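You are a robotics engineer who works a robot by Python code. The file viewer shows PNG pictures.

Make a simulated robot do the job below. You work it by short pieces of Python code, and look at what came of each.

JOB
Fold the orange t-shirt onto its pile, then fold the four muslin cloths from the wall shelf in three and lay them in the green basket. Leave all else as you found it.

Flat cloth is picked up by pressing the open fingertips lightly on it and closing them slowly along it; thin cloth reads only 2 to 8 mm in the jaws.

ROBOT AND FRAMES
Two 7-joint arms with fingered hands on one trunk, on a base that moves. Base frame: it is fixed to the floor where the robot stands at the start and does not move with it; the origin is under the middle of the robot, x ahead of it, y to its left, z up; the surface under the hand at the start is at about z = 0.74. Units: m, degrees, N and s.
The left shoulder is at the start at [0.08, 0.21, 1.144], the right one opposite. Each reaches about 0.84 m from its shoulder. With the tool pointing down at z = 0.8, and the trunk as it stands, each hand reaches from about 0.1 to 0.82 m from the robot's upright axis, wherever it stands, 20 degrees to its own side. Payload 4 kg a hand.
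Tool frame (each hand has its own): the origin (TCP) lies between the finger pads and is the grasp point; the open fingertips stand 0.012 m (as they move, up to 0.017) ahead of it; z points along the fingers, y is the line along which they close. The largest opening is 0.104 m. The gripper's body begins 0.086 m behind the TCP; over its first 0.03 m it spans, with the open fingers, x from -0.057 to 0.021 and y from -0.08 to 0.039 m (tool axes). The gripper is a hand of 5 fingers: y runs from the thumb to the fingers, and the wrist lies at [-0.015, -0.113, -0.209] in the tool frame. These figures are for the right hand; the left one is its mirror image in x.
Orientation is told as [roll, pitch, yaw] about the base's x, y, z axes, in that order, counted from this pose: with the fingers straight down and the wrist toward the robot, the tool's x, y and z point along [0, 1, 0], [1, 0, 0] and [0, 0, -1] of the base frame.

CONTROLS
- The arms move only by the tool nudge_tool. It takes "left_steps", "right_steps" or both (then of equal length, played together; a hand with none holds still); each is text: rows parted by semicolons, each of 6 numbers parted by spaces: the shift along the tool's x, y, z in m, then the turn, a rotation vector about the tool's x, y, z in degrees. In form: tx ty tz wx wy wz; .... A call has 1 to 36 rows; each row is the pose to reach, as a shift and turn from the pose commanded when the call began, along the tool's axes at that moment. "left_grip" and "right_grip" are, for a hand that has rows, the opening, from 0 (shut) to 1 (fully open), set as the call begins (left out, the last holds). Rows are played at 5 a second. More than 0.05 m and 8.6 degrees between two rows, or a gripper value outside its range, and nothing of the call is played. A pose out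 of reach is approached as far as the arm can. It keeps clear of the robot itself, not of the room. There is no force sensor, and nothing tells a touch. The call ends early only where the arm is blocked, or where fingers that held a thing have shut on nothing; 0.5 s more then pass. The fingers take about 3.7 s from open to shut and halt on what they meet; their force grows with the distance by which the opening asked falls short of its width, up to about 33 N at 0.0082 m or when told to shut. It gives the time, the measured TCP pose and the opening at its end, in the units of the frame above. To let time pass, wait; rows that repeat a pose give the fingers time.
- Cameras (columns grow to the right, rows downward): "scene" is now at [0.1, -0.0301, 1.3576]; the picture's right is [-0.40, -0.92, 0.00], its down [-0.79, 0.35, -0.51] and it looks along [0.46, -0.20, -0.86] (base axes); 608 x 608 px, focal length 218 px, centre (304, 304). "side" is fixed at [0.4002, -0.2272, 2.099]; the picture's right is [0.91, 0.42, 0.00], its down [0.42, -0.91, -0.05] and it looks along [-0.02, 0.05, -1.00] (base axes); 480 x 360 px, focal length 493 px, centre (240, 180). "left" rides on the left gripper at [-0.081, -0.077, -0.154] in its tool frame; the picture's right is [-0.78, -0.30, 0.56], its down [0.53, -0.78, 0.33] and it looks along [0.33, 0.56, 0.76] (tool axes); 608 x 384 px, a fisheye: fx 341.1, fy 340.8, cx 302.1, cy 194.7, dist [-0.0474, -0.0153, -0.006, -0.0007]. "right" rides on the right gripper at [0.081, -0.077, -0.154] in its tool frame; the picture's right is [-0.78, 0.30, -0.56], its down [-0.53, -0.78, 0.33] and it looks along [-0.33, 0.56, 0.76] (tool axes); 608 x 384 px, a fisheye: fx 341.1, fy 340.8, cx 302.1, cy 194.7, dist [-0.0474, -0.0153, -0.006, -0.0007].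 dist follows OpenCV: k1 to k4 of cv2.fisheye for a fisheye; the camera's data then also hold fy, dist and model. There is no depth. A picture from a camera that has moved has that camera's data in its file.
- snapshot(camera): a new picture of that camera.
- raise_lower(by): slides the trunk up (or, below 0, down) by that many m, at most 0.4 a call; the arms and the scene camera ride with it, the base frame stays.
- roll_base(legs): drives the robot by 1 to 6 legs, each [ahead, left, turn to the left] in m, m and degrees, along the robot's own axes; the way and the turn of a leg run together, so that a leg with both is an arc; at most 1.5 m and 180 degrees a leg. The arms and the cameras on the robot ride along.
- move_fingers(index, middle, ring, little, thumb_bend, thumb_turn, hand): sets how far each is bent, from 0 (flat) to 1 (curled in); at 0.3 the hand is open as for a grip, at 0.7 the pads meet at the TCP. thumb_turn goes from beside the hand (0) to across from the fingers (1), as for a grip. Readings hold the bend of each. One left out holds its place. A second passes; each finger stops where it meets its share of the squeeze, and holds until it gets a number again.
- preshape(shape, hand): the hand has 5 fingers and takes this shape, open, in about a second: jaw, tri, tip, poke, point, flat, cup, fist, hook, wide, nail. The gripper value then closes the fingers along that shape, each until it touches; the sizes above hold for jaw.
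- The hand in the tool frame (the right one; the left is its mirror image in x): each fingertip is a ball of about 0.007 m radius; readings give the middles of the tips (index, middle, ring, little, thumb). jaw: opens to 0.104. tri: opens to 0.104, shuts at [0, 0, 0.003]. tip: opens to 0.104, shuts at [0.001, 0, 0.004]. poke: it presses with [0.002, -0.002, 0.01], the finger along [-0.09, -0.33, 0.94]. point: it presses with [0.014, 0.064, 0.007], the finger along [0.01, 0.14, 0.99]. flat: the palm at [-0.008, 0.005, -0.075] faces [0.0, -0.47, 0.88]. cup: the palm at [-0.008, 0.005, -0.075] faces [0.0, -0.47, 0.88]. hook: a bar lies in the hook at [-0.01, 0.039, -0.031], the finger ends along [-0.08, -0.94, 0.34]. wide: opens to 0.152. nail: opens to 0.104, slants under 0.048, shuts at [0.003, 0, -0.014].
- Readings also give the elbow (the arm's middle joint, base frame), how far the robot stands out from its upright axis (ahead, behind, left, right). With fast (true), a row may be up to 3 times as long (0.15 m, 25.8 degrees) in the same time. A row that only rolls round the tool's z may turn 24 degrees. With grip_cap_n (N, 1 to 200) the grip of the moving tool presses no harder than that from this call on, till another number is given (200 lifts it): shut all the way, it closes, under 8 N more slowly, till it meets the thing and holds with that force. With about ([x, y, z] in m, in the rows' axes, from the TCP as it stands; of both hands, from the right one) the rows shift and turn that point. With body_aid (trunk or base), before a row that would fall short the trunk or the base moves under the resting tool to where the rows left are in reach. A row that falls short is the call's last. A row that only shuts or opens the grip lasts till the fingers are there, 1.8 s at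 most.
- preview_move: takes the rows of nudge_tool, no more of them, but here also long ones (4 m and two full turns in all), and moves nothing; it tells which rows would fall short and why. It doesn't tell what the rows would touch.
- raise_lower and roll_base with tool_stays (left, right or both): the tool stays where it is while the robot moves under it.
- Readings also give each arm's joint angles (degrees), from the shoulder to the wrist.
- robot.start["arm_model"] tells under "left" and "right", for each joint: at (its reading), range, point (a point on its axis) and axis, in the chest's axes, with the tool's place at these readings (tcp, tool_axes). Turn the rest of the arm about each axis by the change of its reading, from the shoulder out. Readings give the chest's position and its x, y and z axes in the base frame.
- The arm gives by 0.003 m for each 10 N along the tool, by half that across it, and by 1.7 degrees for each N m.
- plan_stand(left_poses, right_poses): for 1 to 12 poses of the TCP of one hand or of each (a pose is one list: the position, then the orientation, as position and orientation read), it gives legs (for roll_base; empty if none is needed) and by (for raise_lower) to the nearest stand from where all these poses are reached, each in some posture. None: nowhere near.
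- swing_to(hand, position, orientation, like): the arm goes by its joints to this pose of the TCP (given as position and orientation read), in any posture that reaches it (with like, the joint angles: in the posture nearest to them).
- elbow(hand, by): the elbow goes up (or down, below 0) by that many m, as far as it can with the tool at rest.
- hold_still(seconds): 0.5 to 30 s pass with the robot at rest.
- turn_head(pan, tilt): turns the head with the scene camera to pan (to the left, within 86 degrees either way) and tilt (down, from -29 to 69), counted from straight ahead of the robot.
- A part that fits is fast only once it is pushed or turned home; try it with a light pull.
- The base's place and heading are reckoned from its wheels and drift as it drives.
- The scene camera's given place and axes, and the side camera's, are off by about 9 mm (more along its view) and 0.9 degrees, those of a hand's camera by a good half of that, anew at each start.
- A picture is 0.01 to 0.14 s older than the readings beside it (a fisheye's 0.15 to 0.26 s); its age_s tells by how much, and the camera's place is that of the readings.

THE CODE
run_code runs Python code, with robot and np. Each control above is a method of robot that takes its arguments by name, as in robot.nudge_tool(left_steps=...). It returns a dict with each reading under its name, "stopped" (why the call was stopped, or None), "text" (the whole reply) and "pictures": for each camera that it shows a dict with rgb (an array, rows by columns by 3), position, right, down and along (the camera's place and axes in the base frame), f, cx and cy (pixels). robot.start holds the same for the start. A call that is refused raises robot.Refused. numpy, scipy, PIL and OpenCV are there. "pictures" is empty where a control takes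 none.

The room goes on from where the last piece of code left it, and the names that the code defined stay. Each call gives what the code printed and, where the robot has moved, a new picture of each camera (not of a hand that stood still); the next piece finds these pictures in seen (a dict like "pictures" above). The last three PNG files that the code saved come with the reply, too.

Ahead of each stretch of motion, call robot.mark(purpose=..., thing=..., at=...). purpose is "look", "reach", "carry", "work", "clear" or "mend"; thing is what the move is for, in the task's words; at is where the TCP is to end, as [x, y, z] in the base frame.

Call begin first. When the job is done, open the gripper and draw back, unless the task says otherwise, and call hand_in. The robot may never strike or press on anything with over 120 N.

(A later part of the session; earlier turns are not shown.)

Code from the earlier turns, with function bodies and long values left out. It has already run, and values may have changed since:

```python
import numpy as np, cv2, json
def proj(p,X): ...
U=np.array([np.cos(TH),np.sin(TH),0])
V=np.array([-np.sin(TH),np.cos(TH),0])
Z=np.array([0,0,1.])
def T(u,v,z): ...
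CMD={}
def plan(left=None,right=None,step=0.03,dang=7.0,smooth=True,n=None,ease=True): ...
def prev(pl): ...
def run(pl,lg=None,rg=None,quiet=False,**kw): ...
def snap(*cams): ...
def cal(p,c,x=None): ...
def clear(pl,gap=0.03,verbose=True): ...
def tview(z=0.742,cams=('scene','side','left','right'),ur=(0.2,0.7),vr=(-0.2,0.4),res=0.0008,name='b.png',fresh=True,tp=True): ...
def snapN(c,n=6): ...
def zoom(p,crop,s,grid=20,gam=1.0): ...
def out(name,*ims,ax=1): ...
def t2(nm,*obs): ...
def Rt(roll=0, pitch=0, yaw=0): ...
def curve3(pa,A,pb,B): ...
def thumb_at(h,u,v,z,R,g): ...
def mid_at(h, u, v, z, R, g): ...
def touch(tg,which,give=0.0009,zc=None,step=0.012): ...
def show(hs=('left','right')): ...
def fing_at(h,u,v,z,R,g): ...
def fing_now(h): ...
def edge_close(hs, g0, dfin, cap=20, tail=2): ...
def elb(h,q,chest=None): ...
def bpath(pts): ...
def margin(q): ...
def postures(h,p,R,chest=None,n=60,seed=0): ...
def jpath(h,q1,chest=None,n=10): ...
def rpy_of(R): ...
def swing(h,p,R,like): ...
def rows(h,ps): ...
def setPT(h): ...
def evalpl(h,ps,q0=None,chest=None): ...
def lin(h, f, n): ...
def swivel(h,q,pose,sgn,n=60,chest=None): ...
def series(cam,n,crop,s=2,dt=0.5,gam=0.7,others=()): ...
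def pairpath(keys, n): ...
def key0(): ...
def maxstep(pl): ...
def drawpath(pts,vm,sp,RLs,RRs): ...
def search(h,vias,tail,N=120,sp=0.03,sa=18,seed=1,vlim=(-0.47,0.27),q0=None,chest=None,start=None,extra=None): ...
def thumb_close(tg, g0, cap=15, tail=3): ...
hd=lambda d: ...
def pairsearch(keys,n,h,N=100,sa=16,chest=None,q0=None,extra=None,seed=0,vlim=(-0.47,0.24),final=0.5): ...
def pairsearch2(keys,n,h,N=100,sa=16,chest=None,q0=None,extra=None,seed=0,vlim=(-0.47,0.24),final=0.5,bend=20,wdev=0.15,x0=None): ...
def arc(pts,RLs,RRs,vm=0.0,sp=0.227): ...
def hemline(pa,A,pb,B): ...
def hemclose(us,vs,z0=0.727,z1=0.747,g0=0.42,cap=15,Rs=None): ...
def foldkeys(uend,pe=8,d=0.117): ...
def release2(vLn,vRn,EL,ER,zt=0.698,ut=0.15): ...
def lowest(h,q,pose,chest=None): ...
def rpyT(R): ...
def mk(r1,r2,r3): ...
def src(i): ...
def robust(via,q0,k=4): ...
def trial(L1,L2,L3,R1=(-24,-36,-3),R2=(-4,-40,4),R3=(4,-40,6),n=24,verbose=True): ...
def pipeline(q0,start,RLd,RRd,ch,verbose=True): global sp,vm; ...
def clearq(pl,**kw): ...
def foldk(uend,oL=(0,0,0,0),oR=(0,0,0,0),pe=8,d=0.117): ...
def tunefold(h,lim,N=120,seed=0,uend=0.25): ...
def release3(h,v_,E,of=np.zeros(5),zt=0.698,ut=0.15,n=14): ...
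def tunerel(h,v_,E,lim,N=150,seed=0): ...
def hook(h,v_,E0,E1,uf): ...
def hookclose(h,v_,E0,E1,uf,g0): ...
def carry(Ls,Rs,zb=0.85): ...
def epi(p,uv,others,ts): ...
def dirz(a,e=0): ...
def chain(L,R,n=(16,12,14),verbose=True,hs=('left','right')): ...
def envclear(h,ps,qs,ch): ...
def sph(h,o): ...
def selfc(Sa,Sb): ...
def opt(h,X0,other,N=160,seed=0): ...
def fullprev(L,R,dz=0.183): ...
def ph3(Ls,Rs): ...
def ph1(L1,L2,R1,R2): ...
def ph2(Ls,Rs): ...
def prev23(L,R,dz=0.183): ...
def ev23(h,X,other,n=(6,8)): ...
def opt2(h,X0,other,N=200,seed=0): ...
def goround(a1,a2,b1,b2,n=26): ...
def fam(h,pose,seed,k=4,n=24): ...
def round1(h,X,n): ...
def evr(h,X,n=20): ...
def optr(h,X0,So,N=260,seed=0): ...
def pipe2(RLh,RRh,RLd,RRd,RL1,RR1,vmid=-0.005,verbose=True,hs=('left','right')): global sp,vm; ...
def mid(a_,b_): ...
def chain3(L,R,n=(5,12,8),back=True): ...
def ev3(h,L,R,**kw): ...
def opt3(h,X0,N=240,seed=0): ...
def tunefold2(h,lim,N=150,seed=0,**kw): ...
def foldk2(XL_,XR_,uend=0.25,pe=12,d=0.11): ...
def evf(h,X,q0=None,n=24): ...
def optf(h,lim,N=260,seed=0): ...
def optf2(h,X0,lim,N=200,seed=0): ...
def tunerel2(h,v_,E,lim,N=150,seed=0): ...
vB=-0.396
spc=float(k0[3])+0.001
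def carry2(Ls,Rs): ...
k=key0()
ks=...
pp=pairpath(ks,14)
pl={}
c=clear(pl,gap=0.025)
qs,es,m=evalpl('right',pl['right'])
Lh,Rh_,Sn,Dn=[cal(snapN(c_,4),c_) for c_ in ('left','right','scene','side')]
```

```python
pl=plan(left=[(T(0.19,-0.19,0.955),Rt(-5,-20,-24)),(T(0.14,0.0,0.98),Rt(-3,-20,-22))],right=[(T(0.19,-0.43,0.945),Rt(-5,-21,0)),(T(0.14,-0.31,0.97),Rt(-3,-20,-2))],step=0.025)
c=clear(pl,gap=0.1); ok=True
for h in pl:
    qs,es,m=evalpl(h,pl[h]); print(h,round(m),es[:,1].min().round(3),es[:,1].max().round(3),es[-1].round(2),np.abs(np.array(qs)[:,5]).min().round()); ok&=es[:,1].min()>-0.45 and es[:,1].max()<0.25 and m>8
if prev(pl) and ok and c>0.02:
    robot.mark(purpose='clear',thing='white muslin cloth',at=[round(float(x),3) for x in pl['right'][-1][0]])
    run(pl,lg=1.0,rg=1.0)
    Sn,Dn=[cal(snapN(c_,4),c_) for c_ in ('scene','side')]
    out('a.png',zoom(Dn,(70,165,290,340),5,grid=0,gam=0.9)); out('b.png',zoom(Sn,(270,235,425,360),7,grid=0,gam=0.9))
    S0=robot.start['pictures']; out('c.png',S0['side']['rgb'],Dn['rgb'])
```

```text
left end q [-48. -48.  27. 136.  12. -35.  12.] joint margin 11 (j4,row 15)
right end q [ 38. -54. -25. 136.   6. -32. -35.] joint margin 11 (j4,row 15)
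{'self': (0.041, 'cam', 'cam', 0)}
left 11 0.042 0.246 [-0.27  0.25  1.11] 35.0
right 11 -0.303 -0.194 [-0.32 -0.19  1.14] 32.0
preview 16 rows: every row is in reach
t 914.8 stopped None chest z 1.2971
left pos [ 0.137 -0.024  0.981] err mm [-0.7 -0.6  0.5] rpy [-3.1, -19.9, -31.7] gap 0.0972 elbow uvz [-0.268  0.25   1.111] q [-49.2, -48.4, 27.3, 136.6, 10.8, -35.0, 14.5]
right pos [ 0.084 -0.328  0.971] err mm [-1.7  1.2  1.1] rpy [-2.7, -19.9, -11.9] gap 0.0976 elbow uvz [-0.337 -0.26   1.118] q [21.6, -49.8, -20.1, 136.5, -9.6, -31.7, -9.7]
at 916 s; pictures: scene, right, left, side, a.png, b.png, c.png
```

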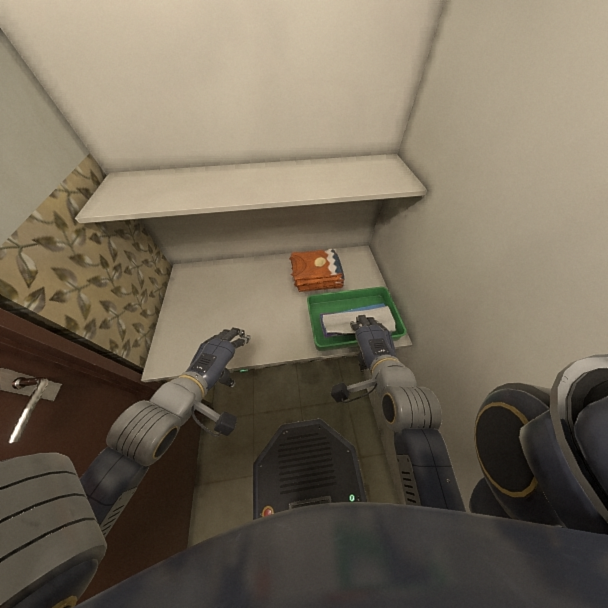

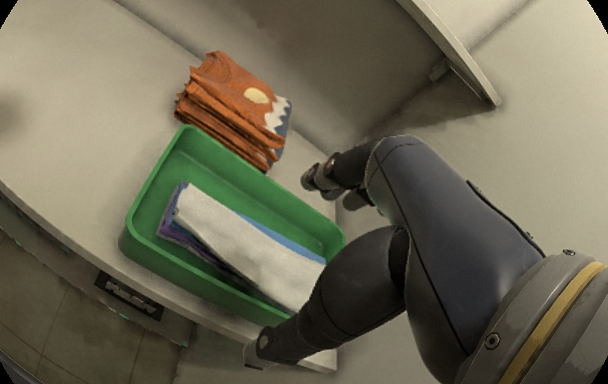

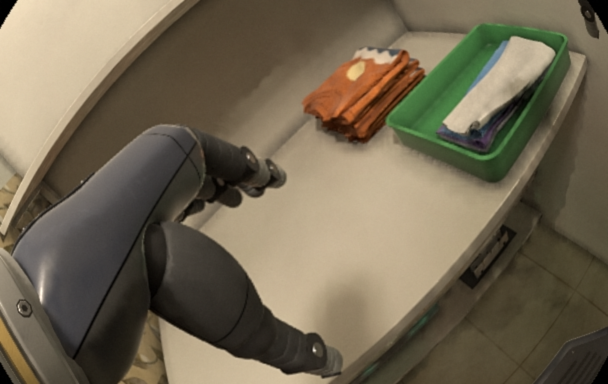

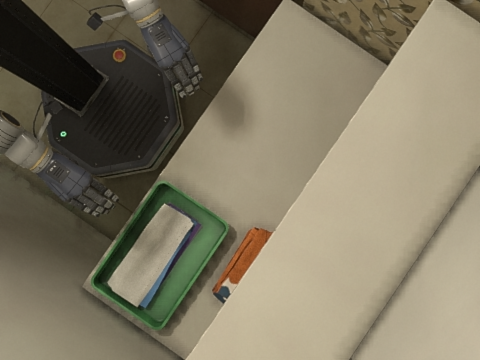

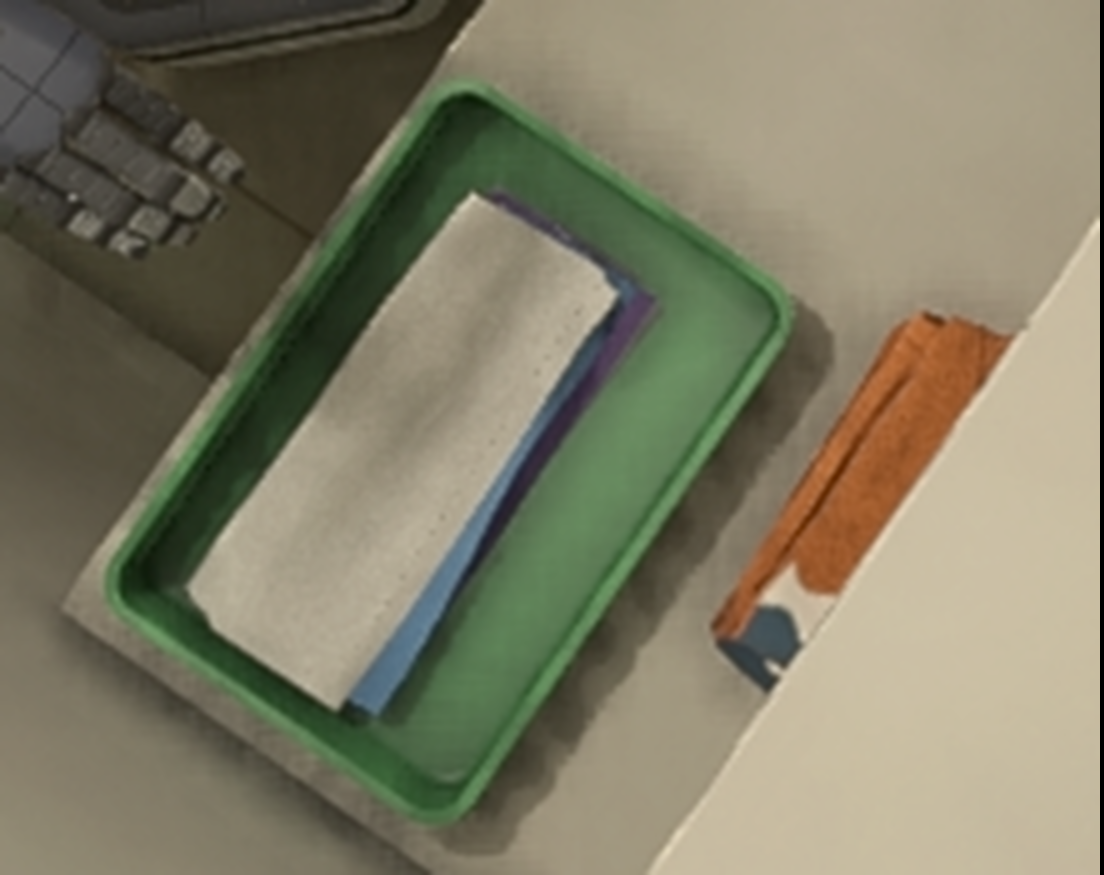

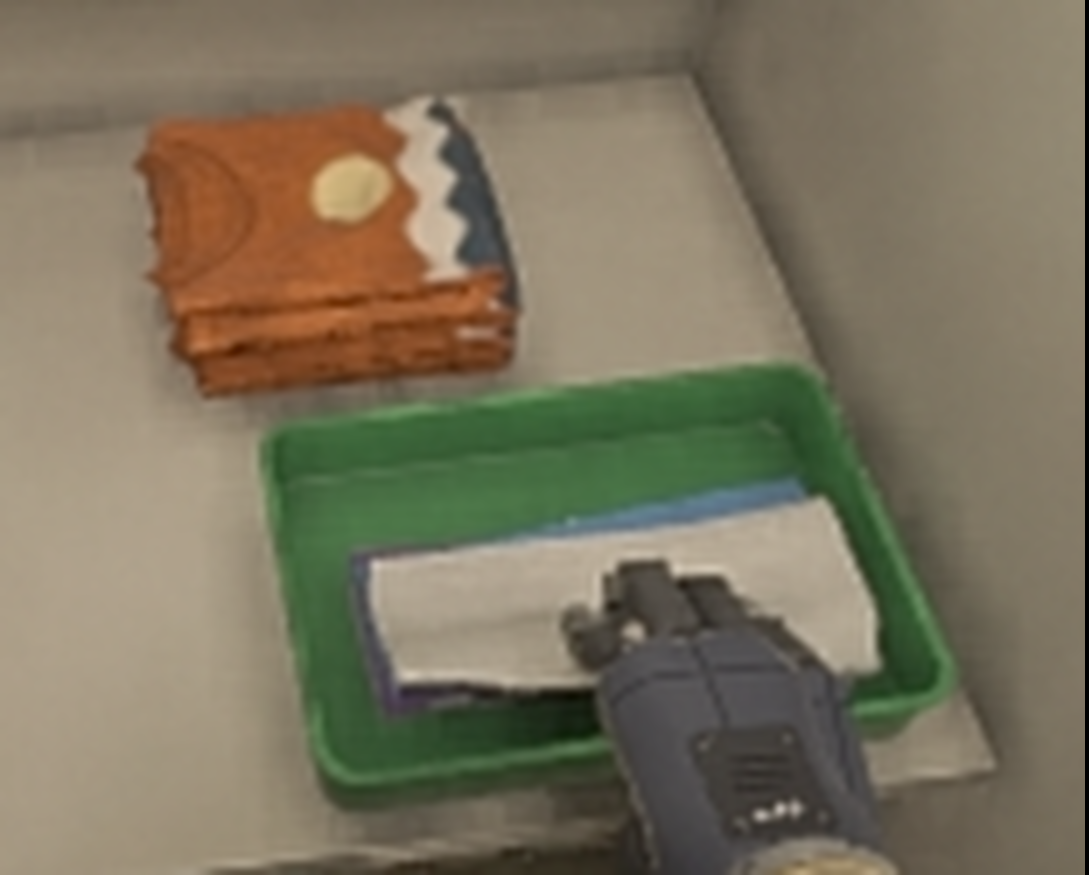

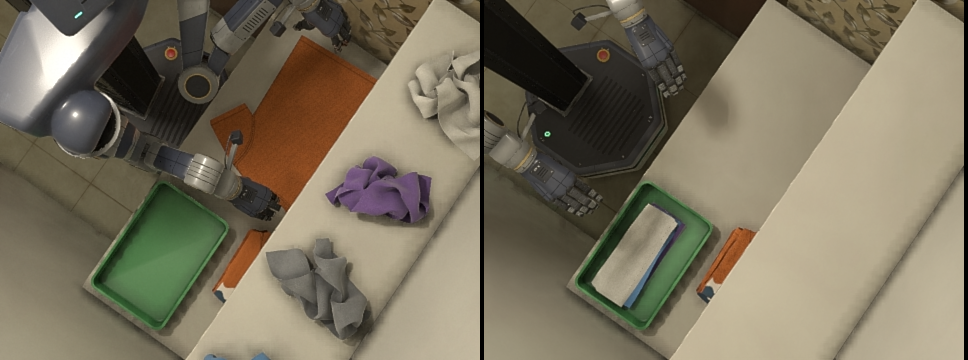

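Request:
hand_in()

```text
Handed in.
```

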